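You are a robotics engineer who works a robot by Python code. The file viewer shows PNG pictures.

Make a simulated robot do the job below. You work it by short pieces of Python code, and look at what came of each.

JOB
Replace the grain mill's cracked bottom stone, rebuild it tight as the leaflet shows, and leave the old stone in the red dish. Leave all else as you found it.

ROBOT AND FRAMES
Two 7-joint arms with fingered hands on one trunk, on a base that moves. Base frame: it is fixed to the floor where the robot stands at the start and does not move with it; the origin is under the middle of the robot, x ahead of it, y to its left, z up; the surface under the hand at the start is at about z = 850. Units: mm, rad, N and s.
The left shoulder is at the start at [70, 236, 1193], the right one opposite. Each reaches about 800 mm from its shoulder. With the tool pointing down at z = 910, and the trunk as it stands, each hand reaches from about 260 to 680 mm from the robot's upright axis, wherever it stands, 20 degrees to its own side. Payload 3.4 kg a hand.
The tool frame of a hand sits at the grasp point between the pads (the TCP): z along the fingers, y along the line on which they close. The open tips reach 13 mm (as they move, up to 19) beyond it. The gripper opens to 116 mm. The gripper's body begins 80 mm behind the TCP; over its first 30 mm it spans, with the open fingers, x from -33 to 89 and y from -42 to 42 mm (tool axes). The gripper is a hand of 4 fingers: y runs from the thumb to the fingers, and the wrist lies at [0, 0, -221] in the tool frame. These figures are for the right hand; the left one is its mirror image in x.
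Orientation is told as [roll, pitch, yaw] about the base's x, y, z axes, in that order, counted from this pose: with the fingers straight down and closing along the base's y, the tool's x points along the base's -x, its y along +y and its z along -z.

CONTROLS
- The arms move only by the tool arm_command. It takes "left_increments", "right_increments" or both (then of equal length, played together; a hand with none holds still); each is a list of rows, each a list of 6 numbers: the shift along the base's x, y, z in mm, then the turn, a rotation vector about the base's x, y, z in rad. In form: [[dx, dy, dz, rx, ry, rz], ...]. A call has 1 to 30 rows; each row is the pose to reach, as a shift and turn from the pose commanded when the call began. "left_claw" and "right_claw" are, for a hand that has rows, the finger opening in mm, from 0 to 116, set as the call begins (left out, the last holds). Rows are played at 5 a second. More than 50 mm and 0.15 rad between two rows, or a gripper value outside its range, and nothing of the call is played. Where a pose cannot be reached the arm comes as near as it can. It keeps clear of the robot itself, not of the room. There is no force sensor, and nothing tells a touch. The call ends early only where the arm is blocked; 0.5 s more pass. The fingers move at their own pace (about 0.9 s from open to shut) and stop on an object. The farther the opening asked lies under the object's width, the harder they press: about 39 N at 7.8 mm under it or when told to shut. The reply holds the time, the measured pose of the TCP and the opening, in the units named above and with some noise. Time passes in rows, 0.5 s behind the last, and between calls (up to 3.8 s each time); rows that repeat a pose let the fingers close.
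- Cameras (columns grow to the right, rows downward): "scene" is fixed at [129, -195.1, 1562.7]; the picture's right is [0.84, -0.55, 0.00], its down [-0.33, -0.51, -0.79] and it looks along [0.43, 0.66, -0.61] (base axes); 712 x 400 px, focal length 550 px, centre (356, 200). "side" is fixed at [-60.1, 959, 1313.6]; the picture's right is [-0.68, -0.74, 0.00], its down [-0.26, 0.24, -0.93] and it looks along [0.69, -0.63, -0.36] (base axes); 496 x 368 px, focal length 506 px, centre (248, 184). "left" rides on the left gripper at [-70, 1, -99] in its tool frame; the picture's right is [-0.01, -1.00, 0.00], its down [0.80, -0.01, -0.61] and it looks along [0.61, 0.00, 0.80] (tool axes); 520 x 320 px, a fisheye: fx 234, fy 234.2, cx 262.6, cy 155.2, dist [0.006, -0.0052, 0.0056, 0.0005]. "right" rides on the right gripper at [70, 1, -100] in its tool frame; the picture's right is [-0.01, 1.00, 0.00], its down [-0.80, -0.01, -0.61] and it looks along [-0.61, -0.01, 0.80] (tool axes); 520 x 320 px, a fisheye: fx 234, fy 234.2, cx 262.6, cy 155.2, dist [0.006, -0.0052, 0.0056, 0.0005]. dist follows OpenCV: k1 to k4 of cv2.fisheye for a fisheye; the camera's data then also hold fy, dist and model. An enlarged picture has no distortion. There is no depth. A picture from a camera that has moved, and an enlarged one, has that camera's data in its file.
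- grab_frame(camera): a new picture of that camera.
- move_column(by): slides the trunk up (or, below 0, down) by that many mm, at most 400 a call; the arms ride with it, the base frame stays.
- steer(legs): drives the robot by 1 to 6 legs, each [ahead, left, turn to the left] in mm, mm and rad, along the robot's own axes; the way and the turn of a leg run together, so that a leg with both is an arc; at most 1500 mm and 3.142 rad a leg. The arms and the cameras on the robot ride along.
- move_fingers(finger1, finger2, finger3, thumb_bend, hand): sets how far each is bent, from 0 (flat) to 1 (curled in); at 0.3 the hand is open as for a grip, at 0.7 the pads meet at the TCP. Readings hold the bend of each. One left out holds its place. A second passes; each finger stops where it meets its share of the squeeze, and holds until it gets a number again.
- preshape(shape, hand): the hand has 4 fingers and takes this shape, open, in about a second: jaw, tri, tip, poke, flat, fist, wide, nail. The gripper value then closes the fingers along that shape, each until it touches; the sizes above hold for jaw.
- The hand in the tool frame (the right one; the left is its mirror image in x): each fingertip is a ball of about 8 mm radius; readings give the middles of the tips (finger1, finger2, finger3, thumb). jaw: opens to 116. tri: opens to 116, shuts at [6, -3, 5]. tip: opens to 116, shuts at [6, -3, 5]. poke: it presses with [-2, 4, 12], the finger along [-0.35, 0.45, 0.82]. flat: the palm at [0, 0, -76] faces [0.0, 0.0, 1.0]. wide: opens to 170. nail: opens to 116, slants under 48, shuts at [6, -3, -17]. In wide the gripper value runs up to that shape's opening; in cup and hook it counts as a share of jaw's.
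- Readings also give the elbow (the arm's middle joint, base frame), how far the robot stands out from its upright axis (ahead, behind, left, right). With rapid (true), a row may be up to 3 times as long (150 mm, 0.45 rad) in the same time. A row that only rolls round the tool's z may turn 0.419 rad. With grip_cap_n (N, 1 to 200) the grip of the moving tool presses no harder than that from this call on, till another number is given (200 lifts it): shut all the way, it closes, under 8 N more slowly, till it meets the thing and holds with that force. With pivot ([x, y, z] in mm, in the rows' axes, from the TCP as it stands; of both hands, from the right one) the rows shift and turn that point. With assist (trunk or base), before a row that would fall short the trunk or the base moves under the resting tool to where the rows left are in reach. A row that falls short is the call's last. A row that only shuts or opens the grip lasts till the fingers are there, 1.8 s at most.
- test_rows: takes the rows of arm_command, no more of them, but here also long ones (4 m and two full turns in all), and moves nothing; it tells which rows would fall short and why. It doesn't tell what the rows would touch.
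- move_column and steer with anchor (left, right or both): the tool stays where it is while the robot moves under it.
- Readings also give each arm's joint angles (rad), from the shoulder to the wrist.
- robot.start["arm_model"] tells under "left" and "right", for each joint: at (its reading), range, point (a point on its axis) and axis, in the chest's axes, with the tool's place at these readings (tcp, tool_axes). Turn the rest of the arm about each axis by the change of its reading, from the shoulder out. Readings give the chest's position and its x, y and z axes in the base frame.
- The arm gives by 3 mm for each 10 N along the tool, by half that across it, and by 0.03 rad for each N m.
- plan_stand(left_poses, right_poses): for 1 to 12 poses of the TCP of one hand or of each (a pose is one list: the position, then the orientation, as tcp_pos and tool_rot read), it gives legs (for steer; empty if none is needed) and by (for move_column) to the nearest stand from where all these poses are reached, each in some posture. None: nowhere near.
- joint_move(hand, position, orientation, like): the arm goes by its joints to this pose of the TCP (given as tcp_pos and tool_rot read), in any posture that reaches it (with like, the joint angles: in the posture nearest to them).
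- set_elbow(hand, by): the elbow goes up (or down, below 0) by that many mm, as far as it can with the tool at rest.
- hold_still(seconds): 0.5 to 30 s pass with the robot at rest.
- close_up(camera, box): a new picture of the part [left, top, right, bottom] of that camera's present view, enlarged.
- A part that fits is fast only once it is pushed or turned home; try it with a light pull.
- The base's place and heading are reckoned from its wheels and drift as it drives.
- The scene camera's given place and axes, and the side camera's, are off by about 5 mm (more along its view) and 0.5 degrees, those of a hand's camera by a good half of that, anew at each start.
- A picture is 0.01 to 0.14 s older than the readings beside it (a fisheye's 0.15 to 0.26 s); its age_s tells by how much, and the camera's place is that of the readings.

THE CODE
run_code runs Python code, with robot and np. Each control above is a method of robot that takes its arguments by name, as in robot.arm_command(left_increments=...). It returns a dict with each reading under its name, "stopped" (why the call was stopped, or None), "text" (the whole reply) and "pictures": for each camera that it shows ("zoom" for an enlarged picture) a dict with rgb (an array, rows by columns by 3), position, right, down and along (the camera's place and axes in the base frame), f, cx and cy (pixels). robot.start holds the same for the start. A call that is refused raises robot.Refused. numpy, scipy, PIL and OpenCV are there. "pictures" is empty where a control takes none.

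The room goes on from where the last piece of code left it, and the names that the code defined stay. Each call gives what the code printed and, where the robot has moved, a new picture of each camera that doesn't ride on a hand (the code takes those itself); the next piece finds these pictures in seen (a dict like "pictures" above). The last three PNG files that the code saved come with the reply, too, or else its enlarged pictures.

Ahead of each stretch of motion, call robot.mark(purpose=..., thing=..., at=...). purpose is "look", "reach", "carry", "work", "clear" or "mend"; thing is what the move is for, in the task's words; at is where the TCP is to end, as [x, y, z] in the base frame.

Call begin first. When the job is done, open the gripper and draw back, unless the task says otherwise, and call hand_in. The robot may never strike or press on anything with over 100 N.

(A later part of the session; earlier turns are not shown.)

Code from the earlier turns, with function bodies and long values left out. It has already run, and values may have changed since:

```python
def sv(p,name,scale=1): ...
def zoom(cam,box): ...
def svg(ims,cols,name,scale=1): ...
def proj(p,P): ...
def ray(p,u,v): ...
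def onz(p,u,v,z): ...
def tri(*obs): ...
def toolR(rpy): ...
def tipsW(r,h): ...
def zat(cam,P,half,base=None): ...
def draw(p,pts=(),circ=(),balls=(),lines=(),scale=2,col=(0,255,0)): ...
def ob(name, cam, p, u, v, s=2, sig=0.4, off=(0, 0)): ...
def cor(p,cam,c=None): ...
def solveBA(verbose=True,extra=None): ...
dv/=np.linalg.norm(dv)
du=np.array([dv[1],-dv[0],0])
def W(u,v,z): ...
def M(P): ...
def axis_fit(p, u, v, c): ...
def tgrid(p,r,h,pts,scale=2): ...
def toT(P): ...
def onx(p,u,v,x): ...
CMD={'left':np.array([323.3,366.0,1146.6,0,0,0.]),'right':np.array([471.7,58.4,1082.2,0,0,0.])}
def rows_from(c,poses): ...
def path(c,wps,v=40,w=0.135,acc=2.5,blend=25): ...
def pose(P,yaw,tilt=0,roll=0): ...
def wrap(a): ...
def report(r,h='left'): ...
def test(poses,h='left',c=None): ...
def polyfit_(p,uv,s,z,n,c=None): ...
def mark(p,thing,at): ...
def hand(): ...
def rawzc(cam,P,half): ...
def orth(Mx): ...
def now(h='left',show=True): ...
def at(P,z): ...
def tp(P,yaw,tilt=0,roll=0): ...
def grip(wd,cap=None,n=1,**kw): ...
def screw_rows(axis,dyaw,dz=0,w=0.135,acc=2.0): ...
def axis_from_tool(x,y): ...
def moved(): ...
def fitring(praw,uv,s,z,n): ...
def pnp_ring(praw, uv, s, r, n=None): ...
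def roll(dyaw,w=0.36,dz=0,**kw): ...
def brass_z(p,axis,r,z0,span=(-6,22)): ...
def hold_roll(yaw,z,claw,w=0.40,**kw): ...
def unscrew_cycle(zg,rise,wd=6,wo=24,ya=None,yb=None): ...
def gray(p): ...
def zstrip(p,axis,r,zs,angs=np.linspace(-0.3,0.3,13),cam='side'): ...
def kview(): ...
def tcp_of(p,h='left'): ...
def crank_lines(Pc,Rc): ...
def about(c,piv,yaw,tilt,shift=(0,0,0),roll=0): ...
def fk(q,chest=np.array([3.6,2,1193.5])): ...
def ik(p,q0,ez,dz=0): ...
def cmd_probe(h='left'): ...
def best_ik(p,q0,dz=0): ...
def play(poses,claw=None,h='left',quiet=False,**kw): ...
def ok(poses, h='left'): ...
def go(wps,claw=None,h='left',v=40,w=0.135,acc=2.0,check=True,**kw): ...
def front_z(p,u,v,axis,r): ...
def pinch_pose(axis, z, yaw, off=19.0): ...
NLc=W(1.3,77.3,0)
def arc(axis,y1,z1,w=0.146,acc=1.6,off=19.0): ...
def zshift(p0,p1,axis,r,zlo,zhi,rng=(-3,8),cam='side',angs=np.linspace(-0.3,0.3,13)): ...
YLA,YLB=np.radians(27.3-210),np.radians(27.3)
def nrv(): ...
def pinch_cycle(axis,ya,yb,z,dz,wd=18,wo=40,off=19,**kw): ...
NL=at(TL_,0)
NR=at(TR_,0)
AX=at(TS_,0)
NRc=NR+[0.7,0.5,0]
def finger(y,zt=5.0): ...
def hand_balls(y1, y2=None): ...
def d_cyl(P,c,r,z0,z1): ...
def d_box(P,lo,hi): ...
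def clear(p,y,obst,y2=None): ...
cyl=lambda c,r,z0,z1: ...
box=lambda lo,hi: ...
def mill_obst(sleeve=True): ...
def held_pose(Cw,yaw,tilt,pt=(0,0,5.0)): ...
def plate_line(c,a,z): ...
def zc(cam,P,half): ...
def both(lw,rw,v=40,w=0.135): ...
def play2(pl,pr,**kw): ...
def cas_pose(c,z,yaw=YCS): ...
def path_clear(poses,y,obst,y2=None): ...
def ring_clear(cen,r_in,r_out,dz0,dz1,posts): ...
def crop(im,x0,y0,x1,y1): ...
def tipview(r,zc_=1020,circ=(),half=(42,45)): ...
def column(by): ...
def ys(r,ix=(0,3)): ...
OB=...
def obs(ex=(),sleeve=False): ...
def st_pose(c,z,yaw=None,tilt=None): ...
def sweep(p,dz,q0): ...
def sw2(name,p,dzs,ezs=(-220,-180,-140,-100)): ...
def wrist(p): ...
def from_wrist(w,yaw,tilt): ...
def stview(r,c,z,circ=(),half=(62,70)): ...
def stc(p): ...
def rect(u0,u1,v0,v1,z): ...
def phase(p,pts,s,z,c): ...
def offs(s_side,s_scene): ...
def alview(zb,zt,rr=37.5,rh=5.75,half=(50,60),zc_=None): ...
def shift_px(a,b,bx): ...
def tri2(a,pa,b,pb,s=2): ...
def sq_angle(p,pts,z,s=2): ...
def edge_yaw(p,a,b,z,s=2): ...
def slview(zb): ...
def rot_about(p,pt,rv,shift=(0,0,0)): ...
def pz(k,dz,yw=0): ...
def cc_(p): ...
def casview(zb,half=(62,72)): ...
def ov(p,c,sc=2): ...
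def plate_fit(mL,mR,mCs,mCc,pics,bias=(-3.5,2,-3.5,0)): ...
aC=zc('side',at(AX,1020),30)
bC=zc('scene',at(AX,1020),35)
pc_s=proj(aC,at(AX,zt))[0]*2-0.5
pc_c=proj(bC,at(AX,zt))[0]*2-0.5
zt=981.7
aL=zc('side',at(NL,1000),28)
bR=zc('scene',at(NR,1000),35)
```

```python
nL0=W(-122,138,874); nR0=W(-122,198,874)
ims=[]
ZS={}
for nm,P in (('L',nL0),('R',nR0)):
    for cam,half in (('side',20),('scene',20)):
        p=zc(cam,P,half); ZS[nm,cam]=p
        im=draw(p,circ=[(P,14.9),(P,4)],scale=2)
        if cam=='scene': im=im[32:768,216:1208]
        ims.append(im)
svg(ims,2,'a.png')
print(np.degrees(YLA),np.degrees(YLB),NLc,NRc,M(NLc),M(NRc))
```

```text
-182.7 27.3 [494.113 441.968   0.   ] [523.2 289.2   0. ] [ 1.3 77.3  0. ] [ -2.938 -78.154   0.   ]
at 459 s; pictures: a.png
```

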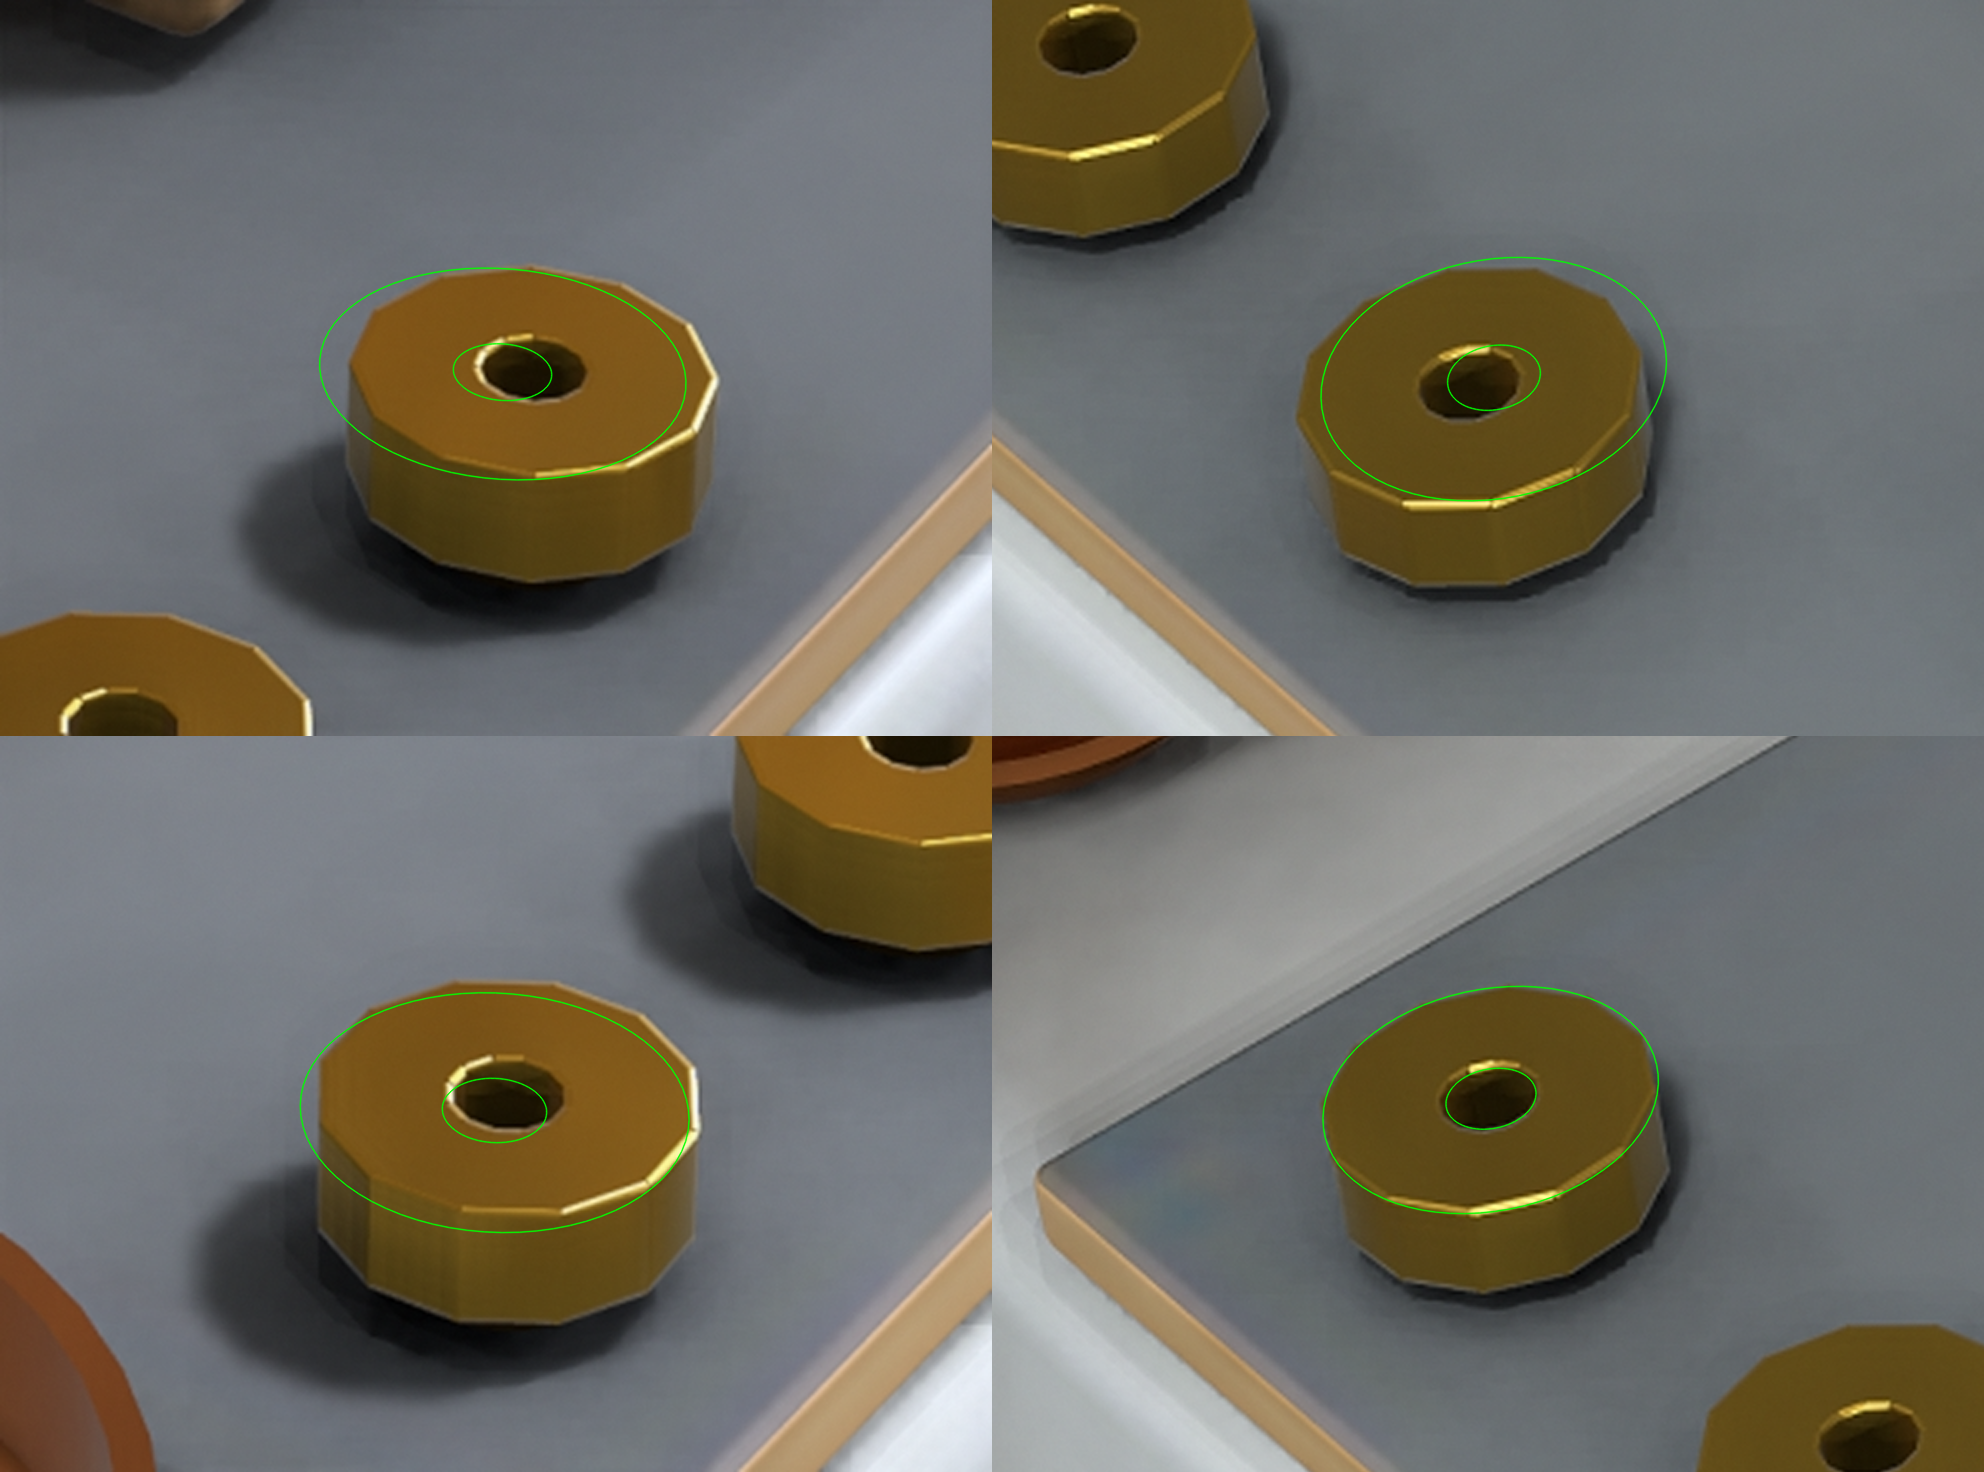

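```python
def sc(u,v,row=0): return (u-992+216, v-736*row+32)
PL,e=tri2(ZS['L','side'],(533,370),ZS['L','scene'],sc(1470,385)); print('L',M(PL),e)
PR,e=tri2(ZS['R','side'],(507,1094-736),ZS['R','scene'],sc(1489,1096,1)); print('R',M(PR),e)
print(polyfit_(ZS['L','side'],[(531,266),(624,285),(691,325),(717,379),(696,431),(628,466),(536,476),(441,457),(374,417),(350,363),(372,313),(440,277)],2,PL[2],12))
print(polyfit_(ZS['L','scene'],[sc(*q) for q in [(1450,269),(1537,268),(1606,298),(1639,352),(1629,415),(1577,470),(1494,505),(1405,504),(1332,471),(1298,416),(1309,354),(1365,300)]],2,PL[2],12))
print(polyfit_(ZS['R','side'],[(u,v-736) for u,v in [(455,982),(555,983),(641,1014),(695,1068),(697,1131),(649,1184),(563,1212),(461,1210),(373,1177),(321,1122),(321,1059),(369,1009)]],2,PR[2],12))
print(polyfit_(ZS['R','scene'],[sc(*q,1) for q in [(1470,1214),(1558,1194),(1625,1146),(1655,1088),(1389,1196),(1335,1155)]],2,PR[2],12,c=PR[:2]))
```

```text
L [-124.643  137.741  875.119] 0.04856444110496646
R [-122.592  197.186  875.263] 0.004609070253731696
(array([358.2, 474. ]), array([14.9, 14.8, 15. , 14.9, 15. , 14.7, 14.7, 14.8, 15.1, 14.9, 14.9, 14.7]), array([ -47. ,  -77.9, -107.3, -137.4, -167. ,  163.1,  133.1,  102.4,   73.8,   44.2,   15.1,  -16.2]), np.float64(13.3))
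(array([358.2, 474.2]), array([14.8, 14.9, 14.9, 14.8, 14.8, 14.9, 15.1, 14.8, 14.7, 14.8, 15. , 14.9]), array([  72.2,   42.4,   13.1,  -16.9,  -47.1,  -76.5, -106.5, -136.2, -167.4,  162.3,  132.9,  103.1]), np.float64(13.0))
(array([347.3, 532.6]), array([14.7, 14.8, 14.9, 14.9, 14.8, 14.9, 14.8, 14.8, 14.8, 14.9, 14.9, 14.9]), array([ -28.8,  -59.6,  -89.2, -119.4, -150. , -179.9,  150.8,  120.7,   90.9,   61. ,   30.4,    1.3]), np.float64(0.7))
(array([347.5, 532.6]), array([15.3, 15.2, 14.8, 14.8, 14.6, 14.6]), array([-119.1,  -89.4,  -58.7,  -28.6, -149.9,  179. ]), np.float64(0.6))
at 459 s; pictures: none, as the robot has not moved
```

```python
def obs2(ex=(),extra=()):
    o=mill_obst(True)+[('plate',box([-54,-95,972],[50,93,981.8]),None),('cas',cyl(AX,56,914,972),None)]
    o+=[(k,f,None) for k,f in OB.items() if k not in ex and k not in ('casing','old')]
    return o+list(extra)
OB['nutL']=cyl(PL,15,860,875.2); OB['nutR']=cyl(PR,15,860,875.2)
c=CMD['left'].copy()
yL=np.radians(28.1)
comp=np.array([2.3,1.2,0.8])
gL=pinch_pose(PL+comp,874.5+0.8,yL,19)
a1=c.copy(); a1[2]=1030
a2=pose(W(-20,60,1075),-1.1)
a3=gL.copy(); a3[2]=985; a3[5]=0.3
a4=gL.copy(); a4[2]=900
pp=path(c,[(a1,25),a2,a3,(a4,35)])
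print(len(pp),ok(pp))
print(path_clear(pp[:7],66,obs2())[:4]); print(path_clear(pp[6:],29,obs2())[:4]); print(path_clear(pp[6:],66,obs2())[:4])
for p in pp: print(M(p[:3]).round(0),p[5].round(2))
print(clear(gL,29,obs2())[:4], clear(gL,8,obs2(('nutL',)))[:4])
```

```text
20 True
[(2.6, 'plate', 'tip'), (5.8, 'cas', 'tip'), (9.6, 'spindle', 'palm'), (18.1, 'sleeve', 'prox')]
[(16.3, 'nutL', 'tip'), (17.9, 'nutR', 'tip'), (28.0, 'mat', 'tip'), (29.6, 'base', 'mid')]
[(12.0, 'nutR', 'tip'), (23.2, 'base', 'tip'), (28.0, 'mat', 'tip'), (43.6, 'studL', 'tip')]
[  1.  -4. 988.] -1.38
[   1.   -4. 1001.] -1.38
[  -1.    2. 1023.] -1.36
[  -7.   20. 1045.] -1.28
[ -16.   44. 1062.] -1.16
[ -27.   62. 1067.] -1.03
[ -38.   71. 1062.] -0.9
[ -49.   78. 1053.] -0.77
[ -60.   84. 1045.] -0.63
[ -71.   91. 1037.] -0.5
[ -82.   98. 1028.] -0.37
[ -94.  105. 1020.] -0.24
[-105.  112. 1012.] -0.11
[-116.  118. 1003.] 0.02
[-127.  125.  995.] 0.15
[-136.  130.  980.] 0.26
[-140.  133.  956.] 0.36
[-140.  133.  926.] 0.43
[-140.  133.  906.] 0.48
[-140.  133.  900.] 0.49
[(3.3, 'mat', 'tip'), (5.4, 'nutR', 'tip'), (6.1, 'nutL', 'tip'), (24.3, 'base', 'prox')] [(3.3, 'mat', 'tip'), (18.4, 'nutR', 'mid'), (27.9, 'base', 'prox'), (44.5, 'plate', 'cam')]
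at 459 s; pictures: scene, side
```

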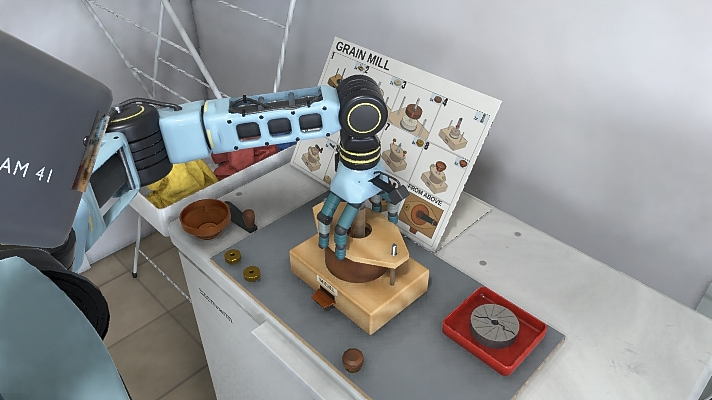

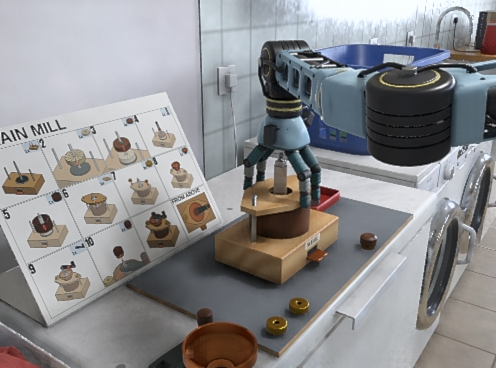

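```python
mark('clear','cover plate',pp[6])
play([c,c]+pp[:7],claw=116,quiet=True)
mark('reach','brass nut',gL)
r=play(pp[7:],claw=42)
P,Rt=now()
T=tipsW(r,'left'); print(M(T[0]),M(T[3]),M((T[0]+T[3])/2))
h=hand(); sv(h,'c.png',2)
a=zc('side',at(PL,885),35); b=zc('scene',at(PL,885),40)
yv=np.array([-np.sin(yL),np.cos(yL),0])
bl=[(at(PL+29*yv,895),8),(at(PL-29*yv,895),8)]
sv({'rgb':draw(a,balls=bl,circ=[(PL,14.9)])},'a.png'); sv({'rgb':draw(b,balls=bl,circ=[(PL,14.9)])},'b.png')
```

```text
t 465.0 M [-143.3  131.9  902.3] yaw 0.490 err [-2.5 -1.9  2.3] [-0.001  0.008 -0.   ] w 41.0 stop None
   j [0.888, 1.717, -1.288, 1.962, 1.506, -1.178, 2.332] tips [[-19.5, 27.6, 3.5], [18.9, 28.2, 4.9], [18.7, -28.9, 4.2], [-19.1, -29.1, 5.4]]
now M [-143.6  131.7  902.3] err [-2.8 -2.2  2.3] [ 0.001  0.008 -0.002]
[-132.029  163.753  898.727] [-117.057  109.071  896.66 ] [-124.543  136.412  897.694]
at 465 s; pictures: scene, side, c.png, a.png, b.png
```

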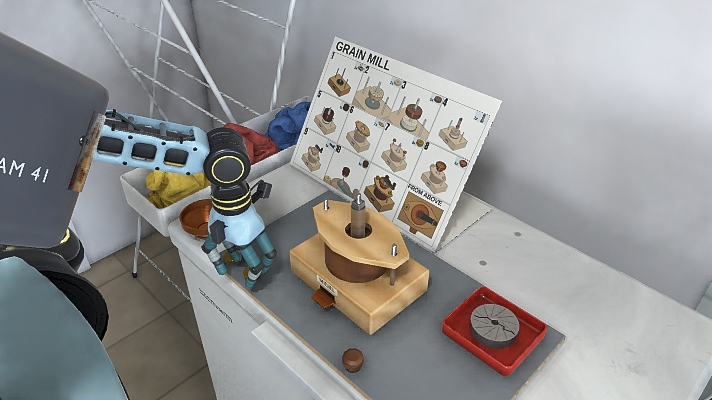

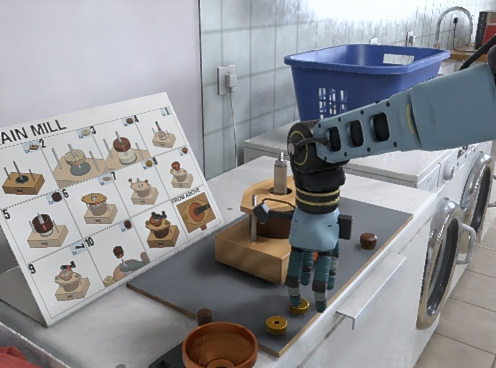

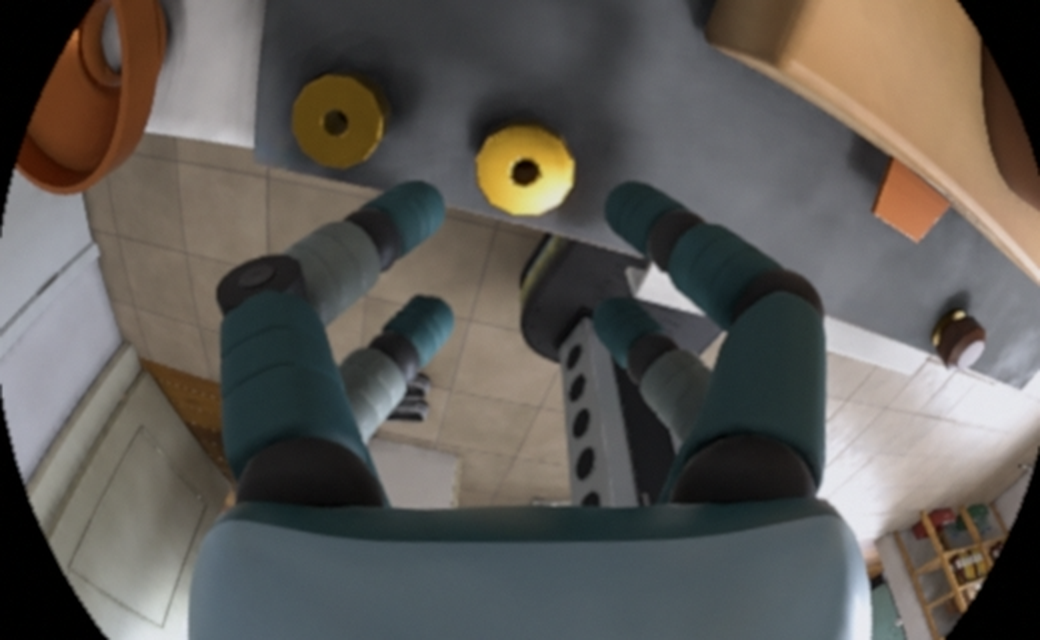

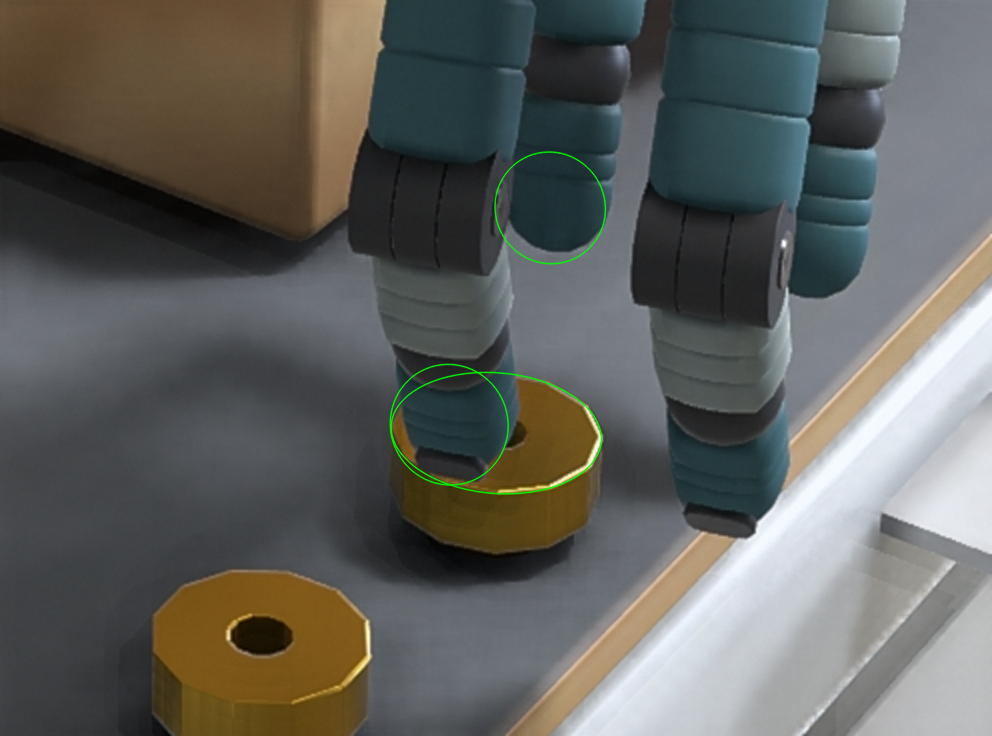

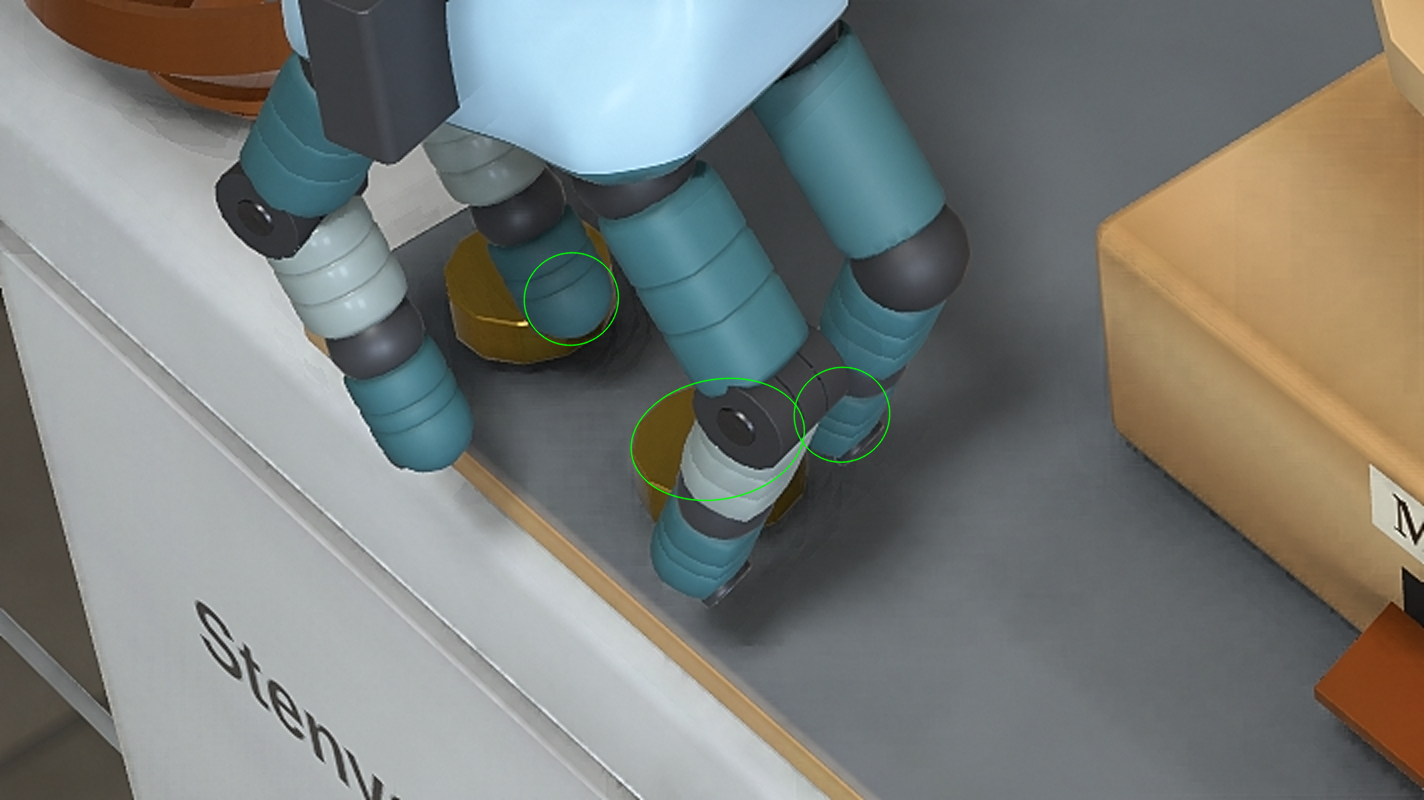

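```python
hz=zoom('left',[223,55,303,115])
sv(hz,'a.png',2)
hc=cor(h,'left'); Pn,Rn=tcp_of(h)
q=onz(hc,526/2,172.5/2,875.1); print(M(q),(Rn.T@(q-Pn)).round(1))
q=onz(hc,336/2,123/2,875.1); print(M(q),(Rn.T@(q-Pn)).round(1))
```

```text
[-123.757  136.842  875.1  ] [-20.7  -0.5  27.1]
[-121.765  195.427  875.1  ] [-38.4  55.3  27.2]
at 465 s; pictures: a.png
```

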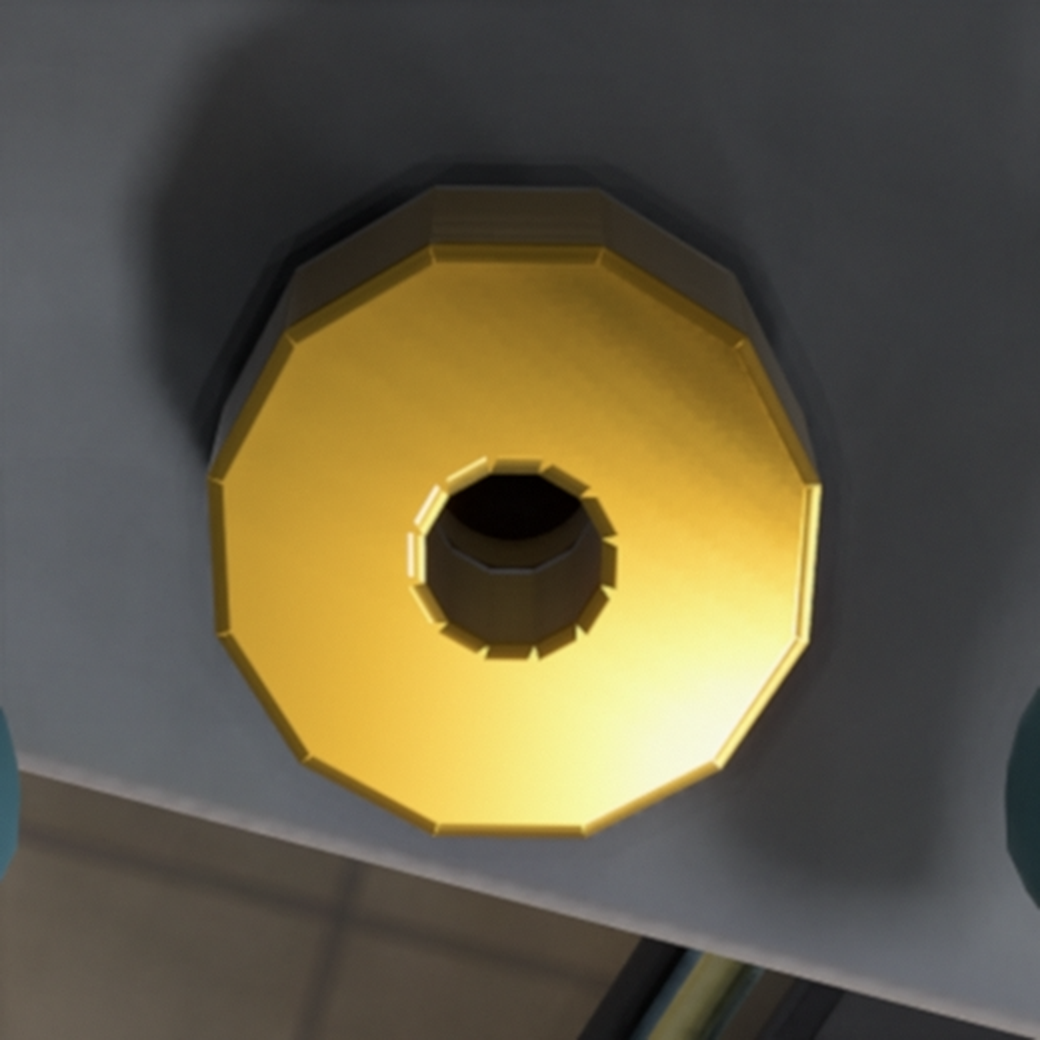

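```python
g=CMD['left'].copy(); g[:2]+=1.4*np.array([np.cos(yL),np.sin(yL)]); g[2]=873.6
r=go([(g,14)])
P,Rt=now()
h=hand(); hc=cor(h,'left'); Pn,Rn=tcp_of(h)
a=zc('side',at(PL,875),25); sv({'rgb':draw(a,balls=[(at(PL+29*yv,870),8),(at(PL-29*yv,870),8)])},'a.png')
sv(h,'c.png',2)
```

```text
t 466.2 M [-143.3  131.4  875.9] yaw 0.490 err [-3.6 -3.1  2.3] [-0.001  0.008  0.001] w 41.0 stop None
   j [0.85, 1.67, -1.319, 1.922, 1.47, -1.115, 2.342] tips [[-19.5, 27.6, 3.5], [18.9, 28.2, 4.9], [18.7, -28.9, 4.2], [-19.1, -29.1, 5.4]]
now M [-143.6  129.5  873.7] err [-3.5 -5.   0.1] [ 0.003  0.009 -0.001]
at 466 s; pictures: scene, side, a.png, c.png
```

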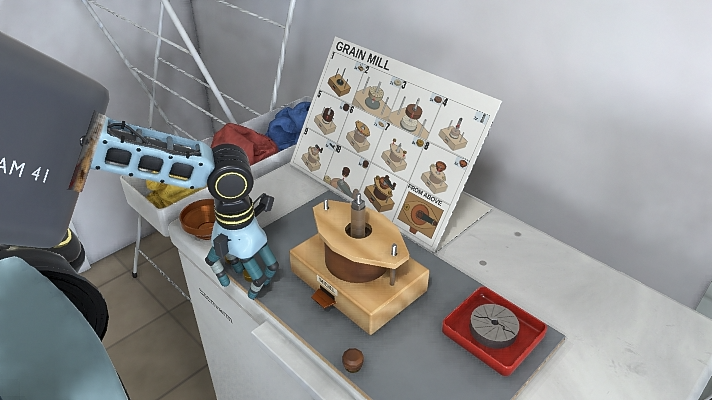

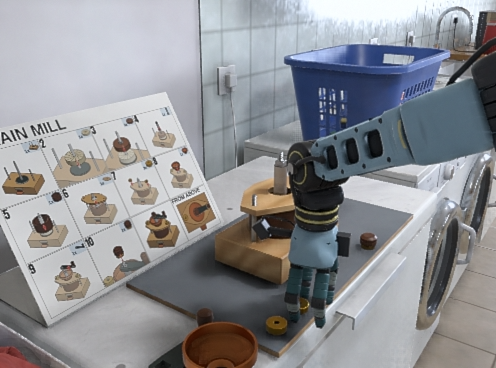

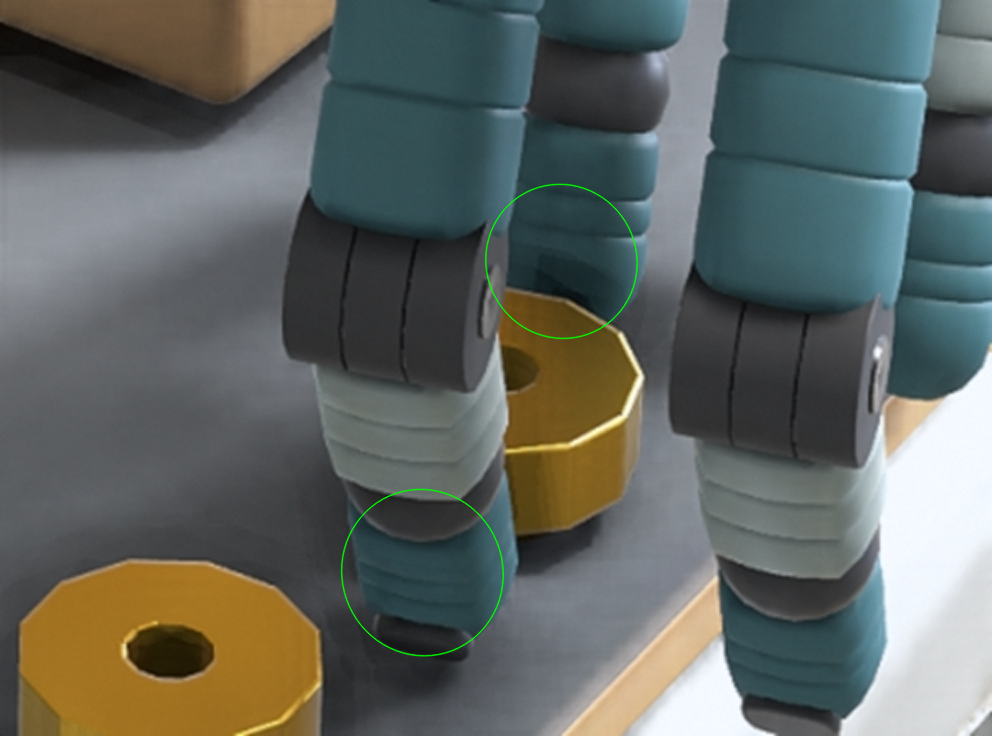

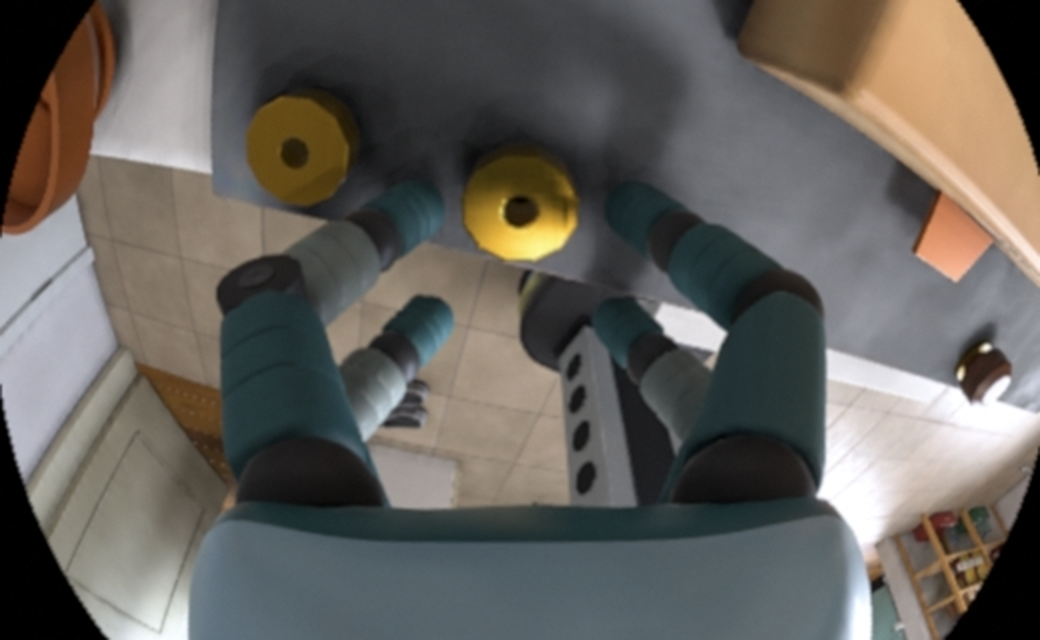

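```python
q=onz(hc,521/2,212/2,875.1); t=(Rn.T@(q-Pn)); print(M(q),t.round(1))
g=CMD['left'].copy(); g[:2]+=1.4*np.array([np.cos(yL),np.sin(yL)])+1.0*yv[:2]
r=play([g]*6,claw=18,grip_cap_n=200)
print(ys(r,(0,3)),ys(r,(1,2)))
h=hand(); HN0=zoom('left',[223,70,303,140]); sv(HN0,'a.png',2)
a=zc('side',at(PL,875),25); sv(a,'b.png',2)
```

```text
[-123.472  136.019  875.1  ] [-21.2   0.8  -1.5]
t 468.0 M [-141.3  133.7  874.7] yaw 0.490 err [-2.9 -1.9  1.1] [-0.001  0.008  0.001] w 21.7 stop None
   j [0.85, 1.669, -1.319, 1.909, 1.473, -1.117, 2.332] tips [[-18.9, 21.0, 4.1], [19.4, 4.9, -0.7], [19.2, -4.6, -0.4], [-18.6, -17.7, 2.8]]
19.35 4.75
at 468 s; pictures: scene, side, a.png, b.png
```

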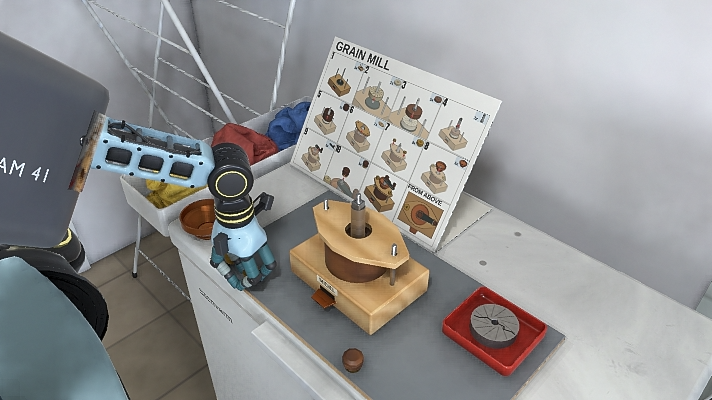

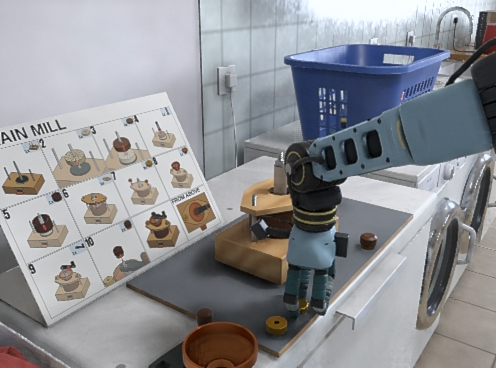

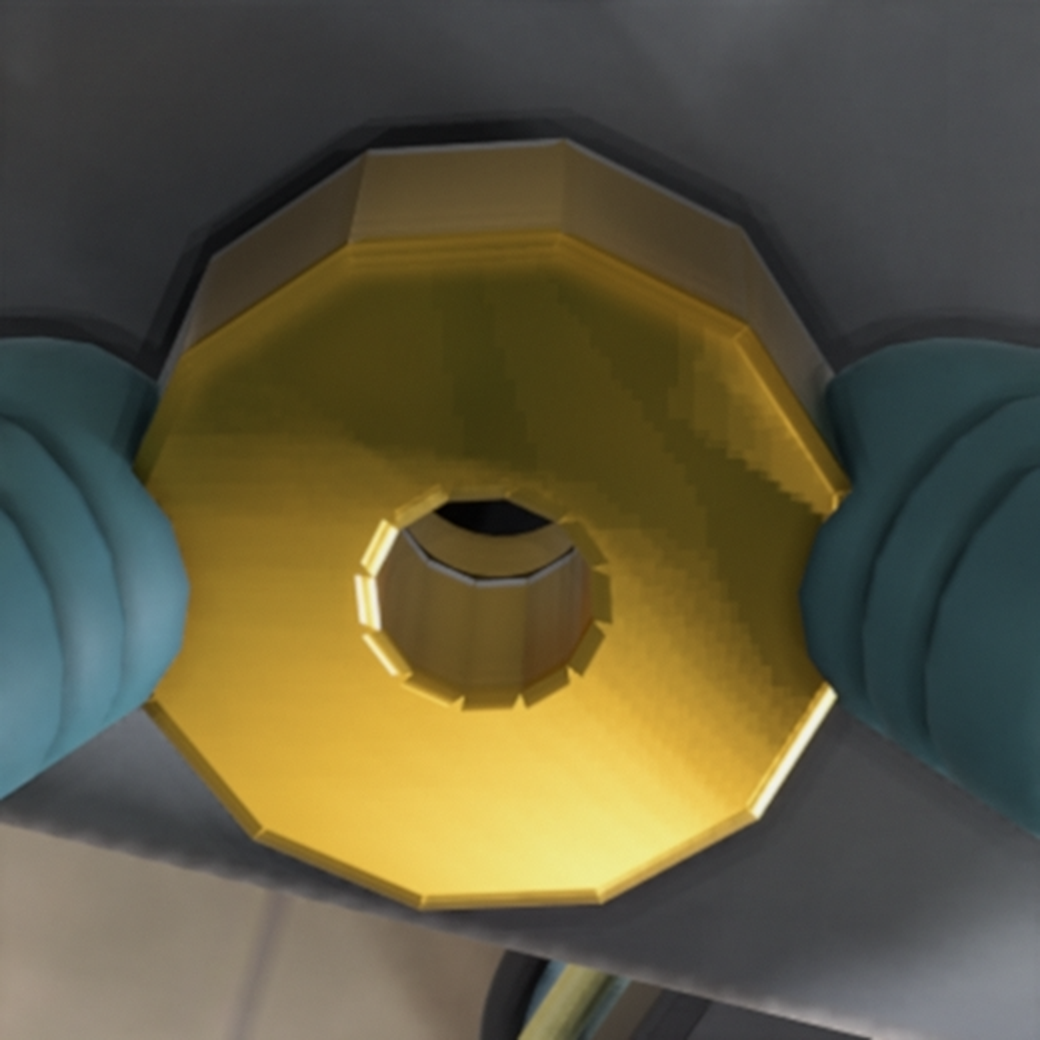

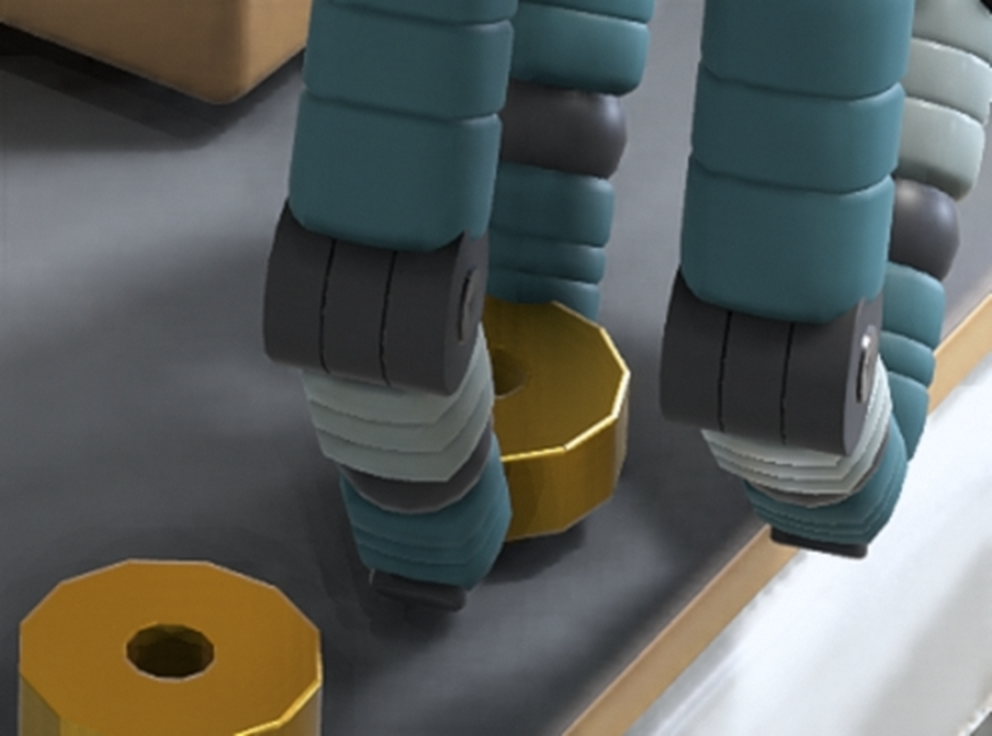

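```python
c=CMD['left'].copy()
yL=np.radians(28.1)
t=pinch_pose(NL+np.array([2.6,1.5,0])-1.6*yv,1021,yL,19)
u1=c.copy(); u1[2]=960
u2=pose((c[:3]*0.45+t[:3]*0.55),yL); u2[2]=1045
u3=t.copy(); u3[2]=1045
pp=path(c,[(u1,35),u2,(u3,30),(t,14)])
print(len(pp),ok(pp),path_clear(pp,19,obs2(('nutL',)))[:4])
for p in pp: print(M(p[:3]).round(0),end=' ')
mark('carry','brass nut',at(t,1000))
r=play(pp)
print(ys(r,(0,3)))
HN1=zoom('left',[223,70,303,140]); sv(HN1,'c.png',2)
def nutview(N,z,name=('a.png','b.png')):
    a=zc('side',at(N,z-10),20); b=zc('scene',at(N,z-10),26)
    for p,n in zip((a,b),name):
        sv({'rgb':draw(p,circ=[(at(N,z),14.9),(at(N,z),4.3),(at(N,z-10.3),14.9),(at(N,1000),4),(at(N,990),4)],lines=[[at(N,980),at(N,z+5)]])},n)
    return a,b
a,b=nutview(NL,1021)
```

```text
12 True [(8.1, 'mat', 'tip'), (12.3, 'nutR', 'tip'), (12.9, 'studL', 'tip'), (15.6, 'spindle', 'prox')]
[-138.  135.  880.] [-138.  135.  900.] [-137.  135.  931.] [-129.  130.  963.] [-111.  121.  993.] [ -88.  109. 1021.] [ -64.   97. 1039.] [ -40.   84. 1045.] [ -23.   75. 1040.] [ -16.   71. 1031.] [ -16.   71. 1023.] [ -16.   71. 1021.] t 471.1 M [ -17.    69.6 1021.3] yaw 0.490 err [-0.9 -1.8  0.3] [ 0.001  0.006 -0.001] w 19.6 stop None
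   j [1.169, 1.237, -1.04, 1.566, 1.44, -1.723, 2.342] tips [[-18.1, 18.9, 3.2], [18.9, 6.6, 0.9], [18.6, -7.7, 0.5], [-18.3, -18.9, 4.8]]
18.9
at 471 s; pictures: scene, side, c.png, a.png, b.png
```

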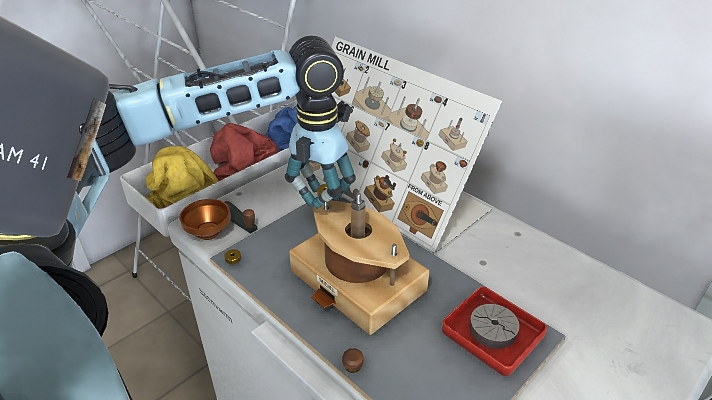

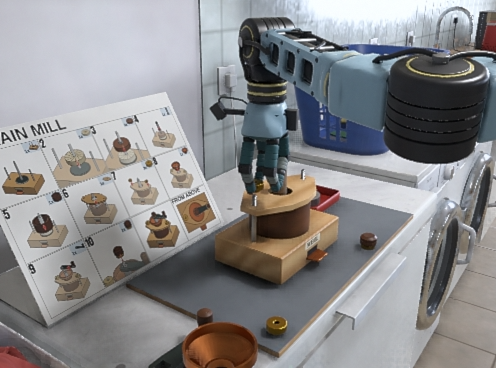

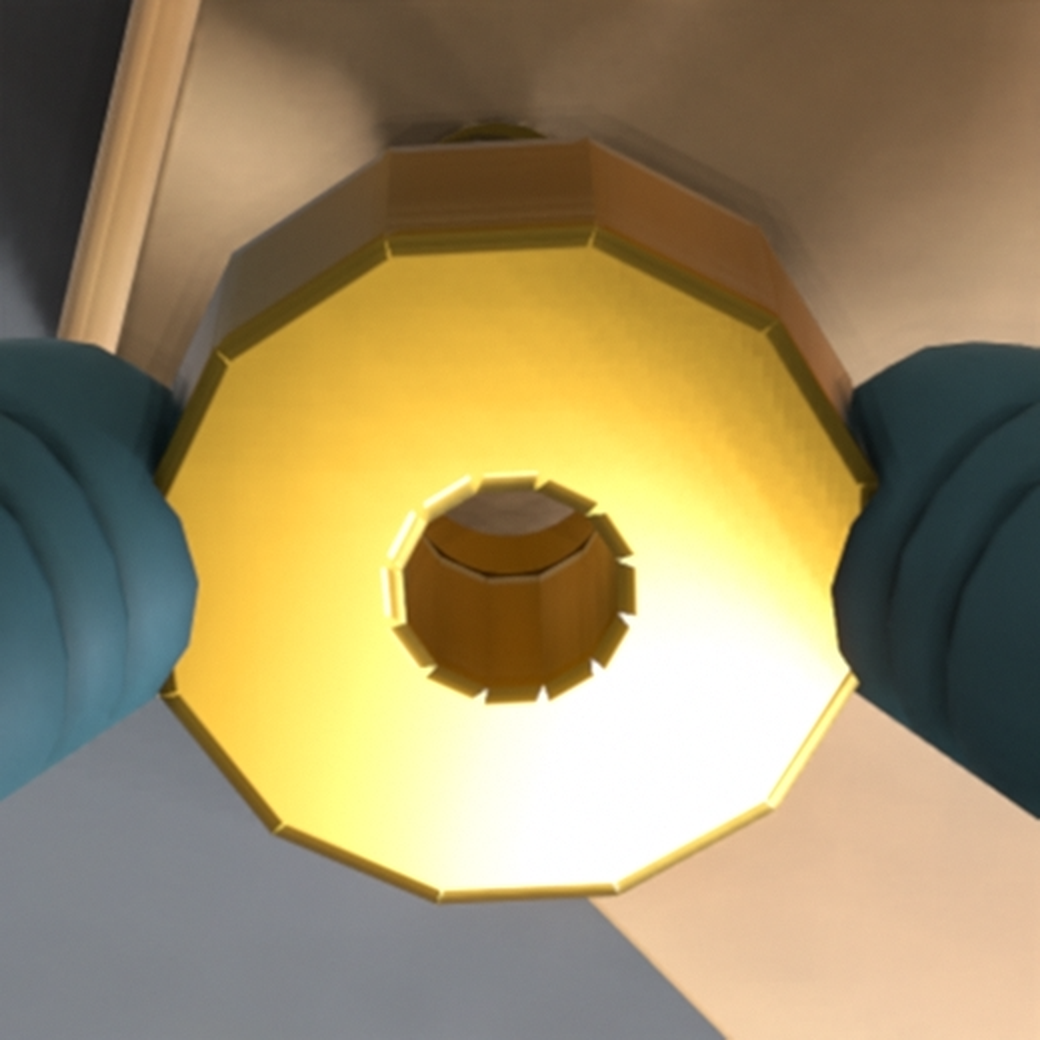

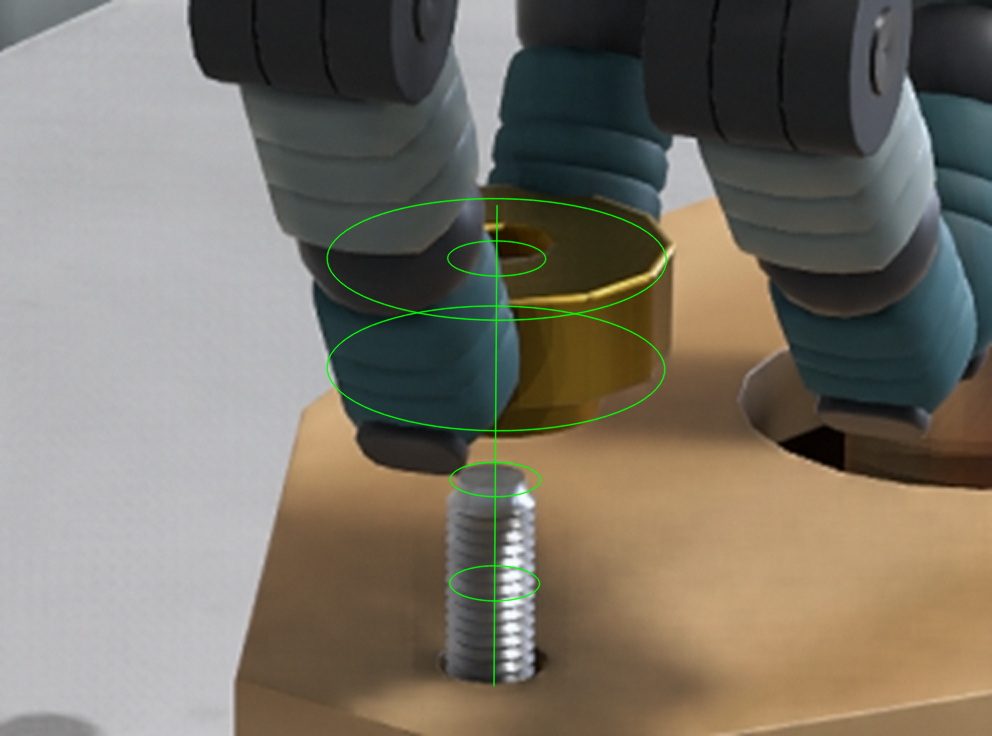

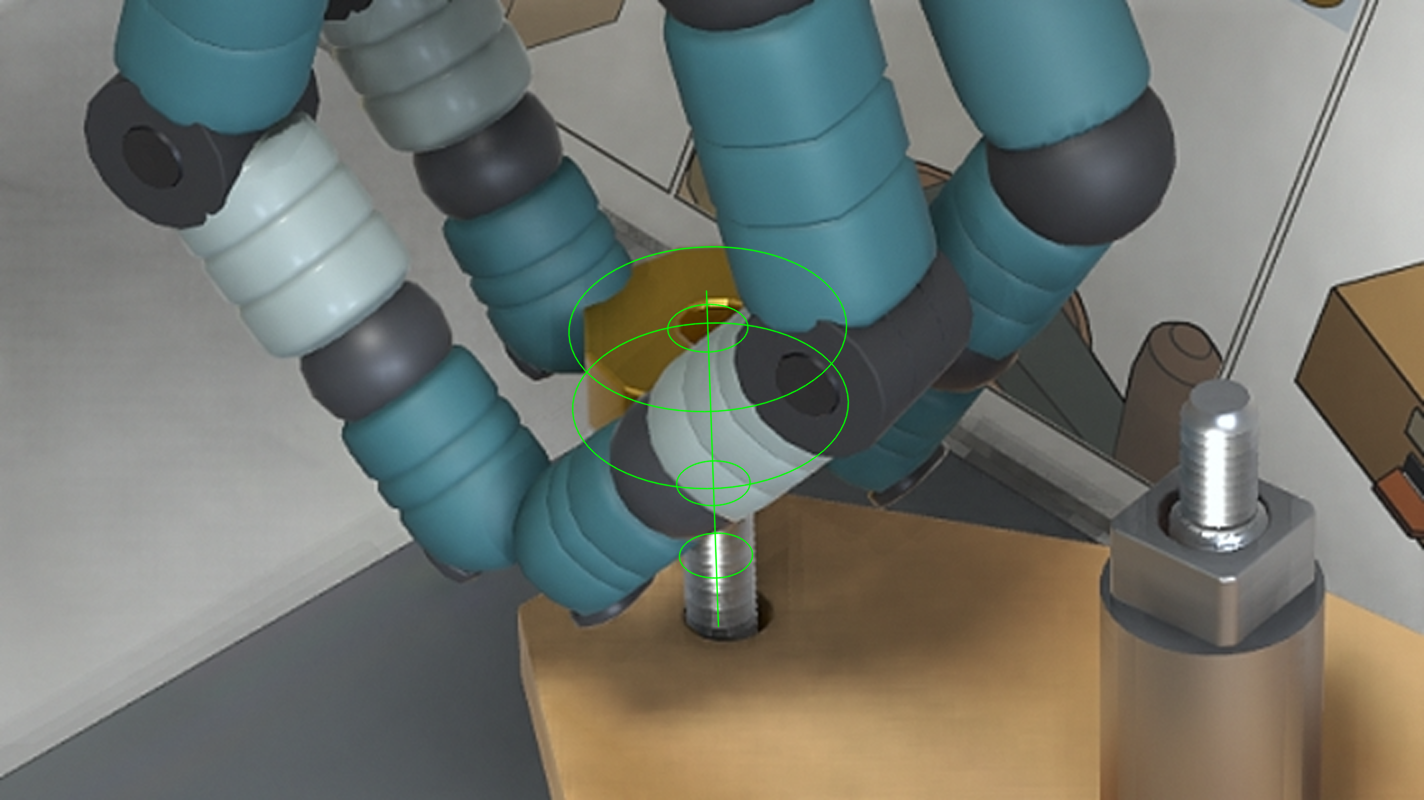

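```python
e=offs(1.15,1.1); print(e)
c=CMD['left'].copy(); c[:3]-=e[0]*du+e[1]*dv; c[2]-=4
r=go([(c,3)])
a,b=nutview(NL,1018.2)
```

```text
[-0.191 -1.731]
t 472.5 M [ -18.2   71.6 1018.5] yaw 0.490 err [-2.3 -1.9  1.5] [ 0.001  0.006 -0.001] w 20.2 stop None
   j [1.161, 1.243, -1.042, 1.567, 1.438, -1.71, 2.339] tips [[-18.1, 18.9, 3.2], [19.2, 6.0, 0.1], [18.8, -6.6, -0.1], [-18.3, -18.9, 4.8]]
at 473 s; pictures: scene, side, a.png, b.png
```

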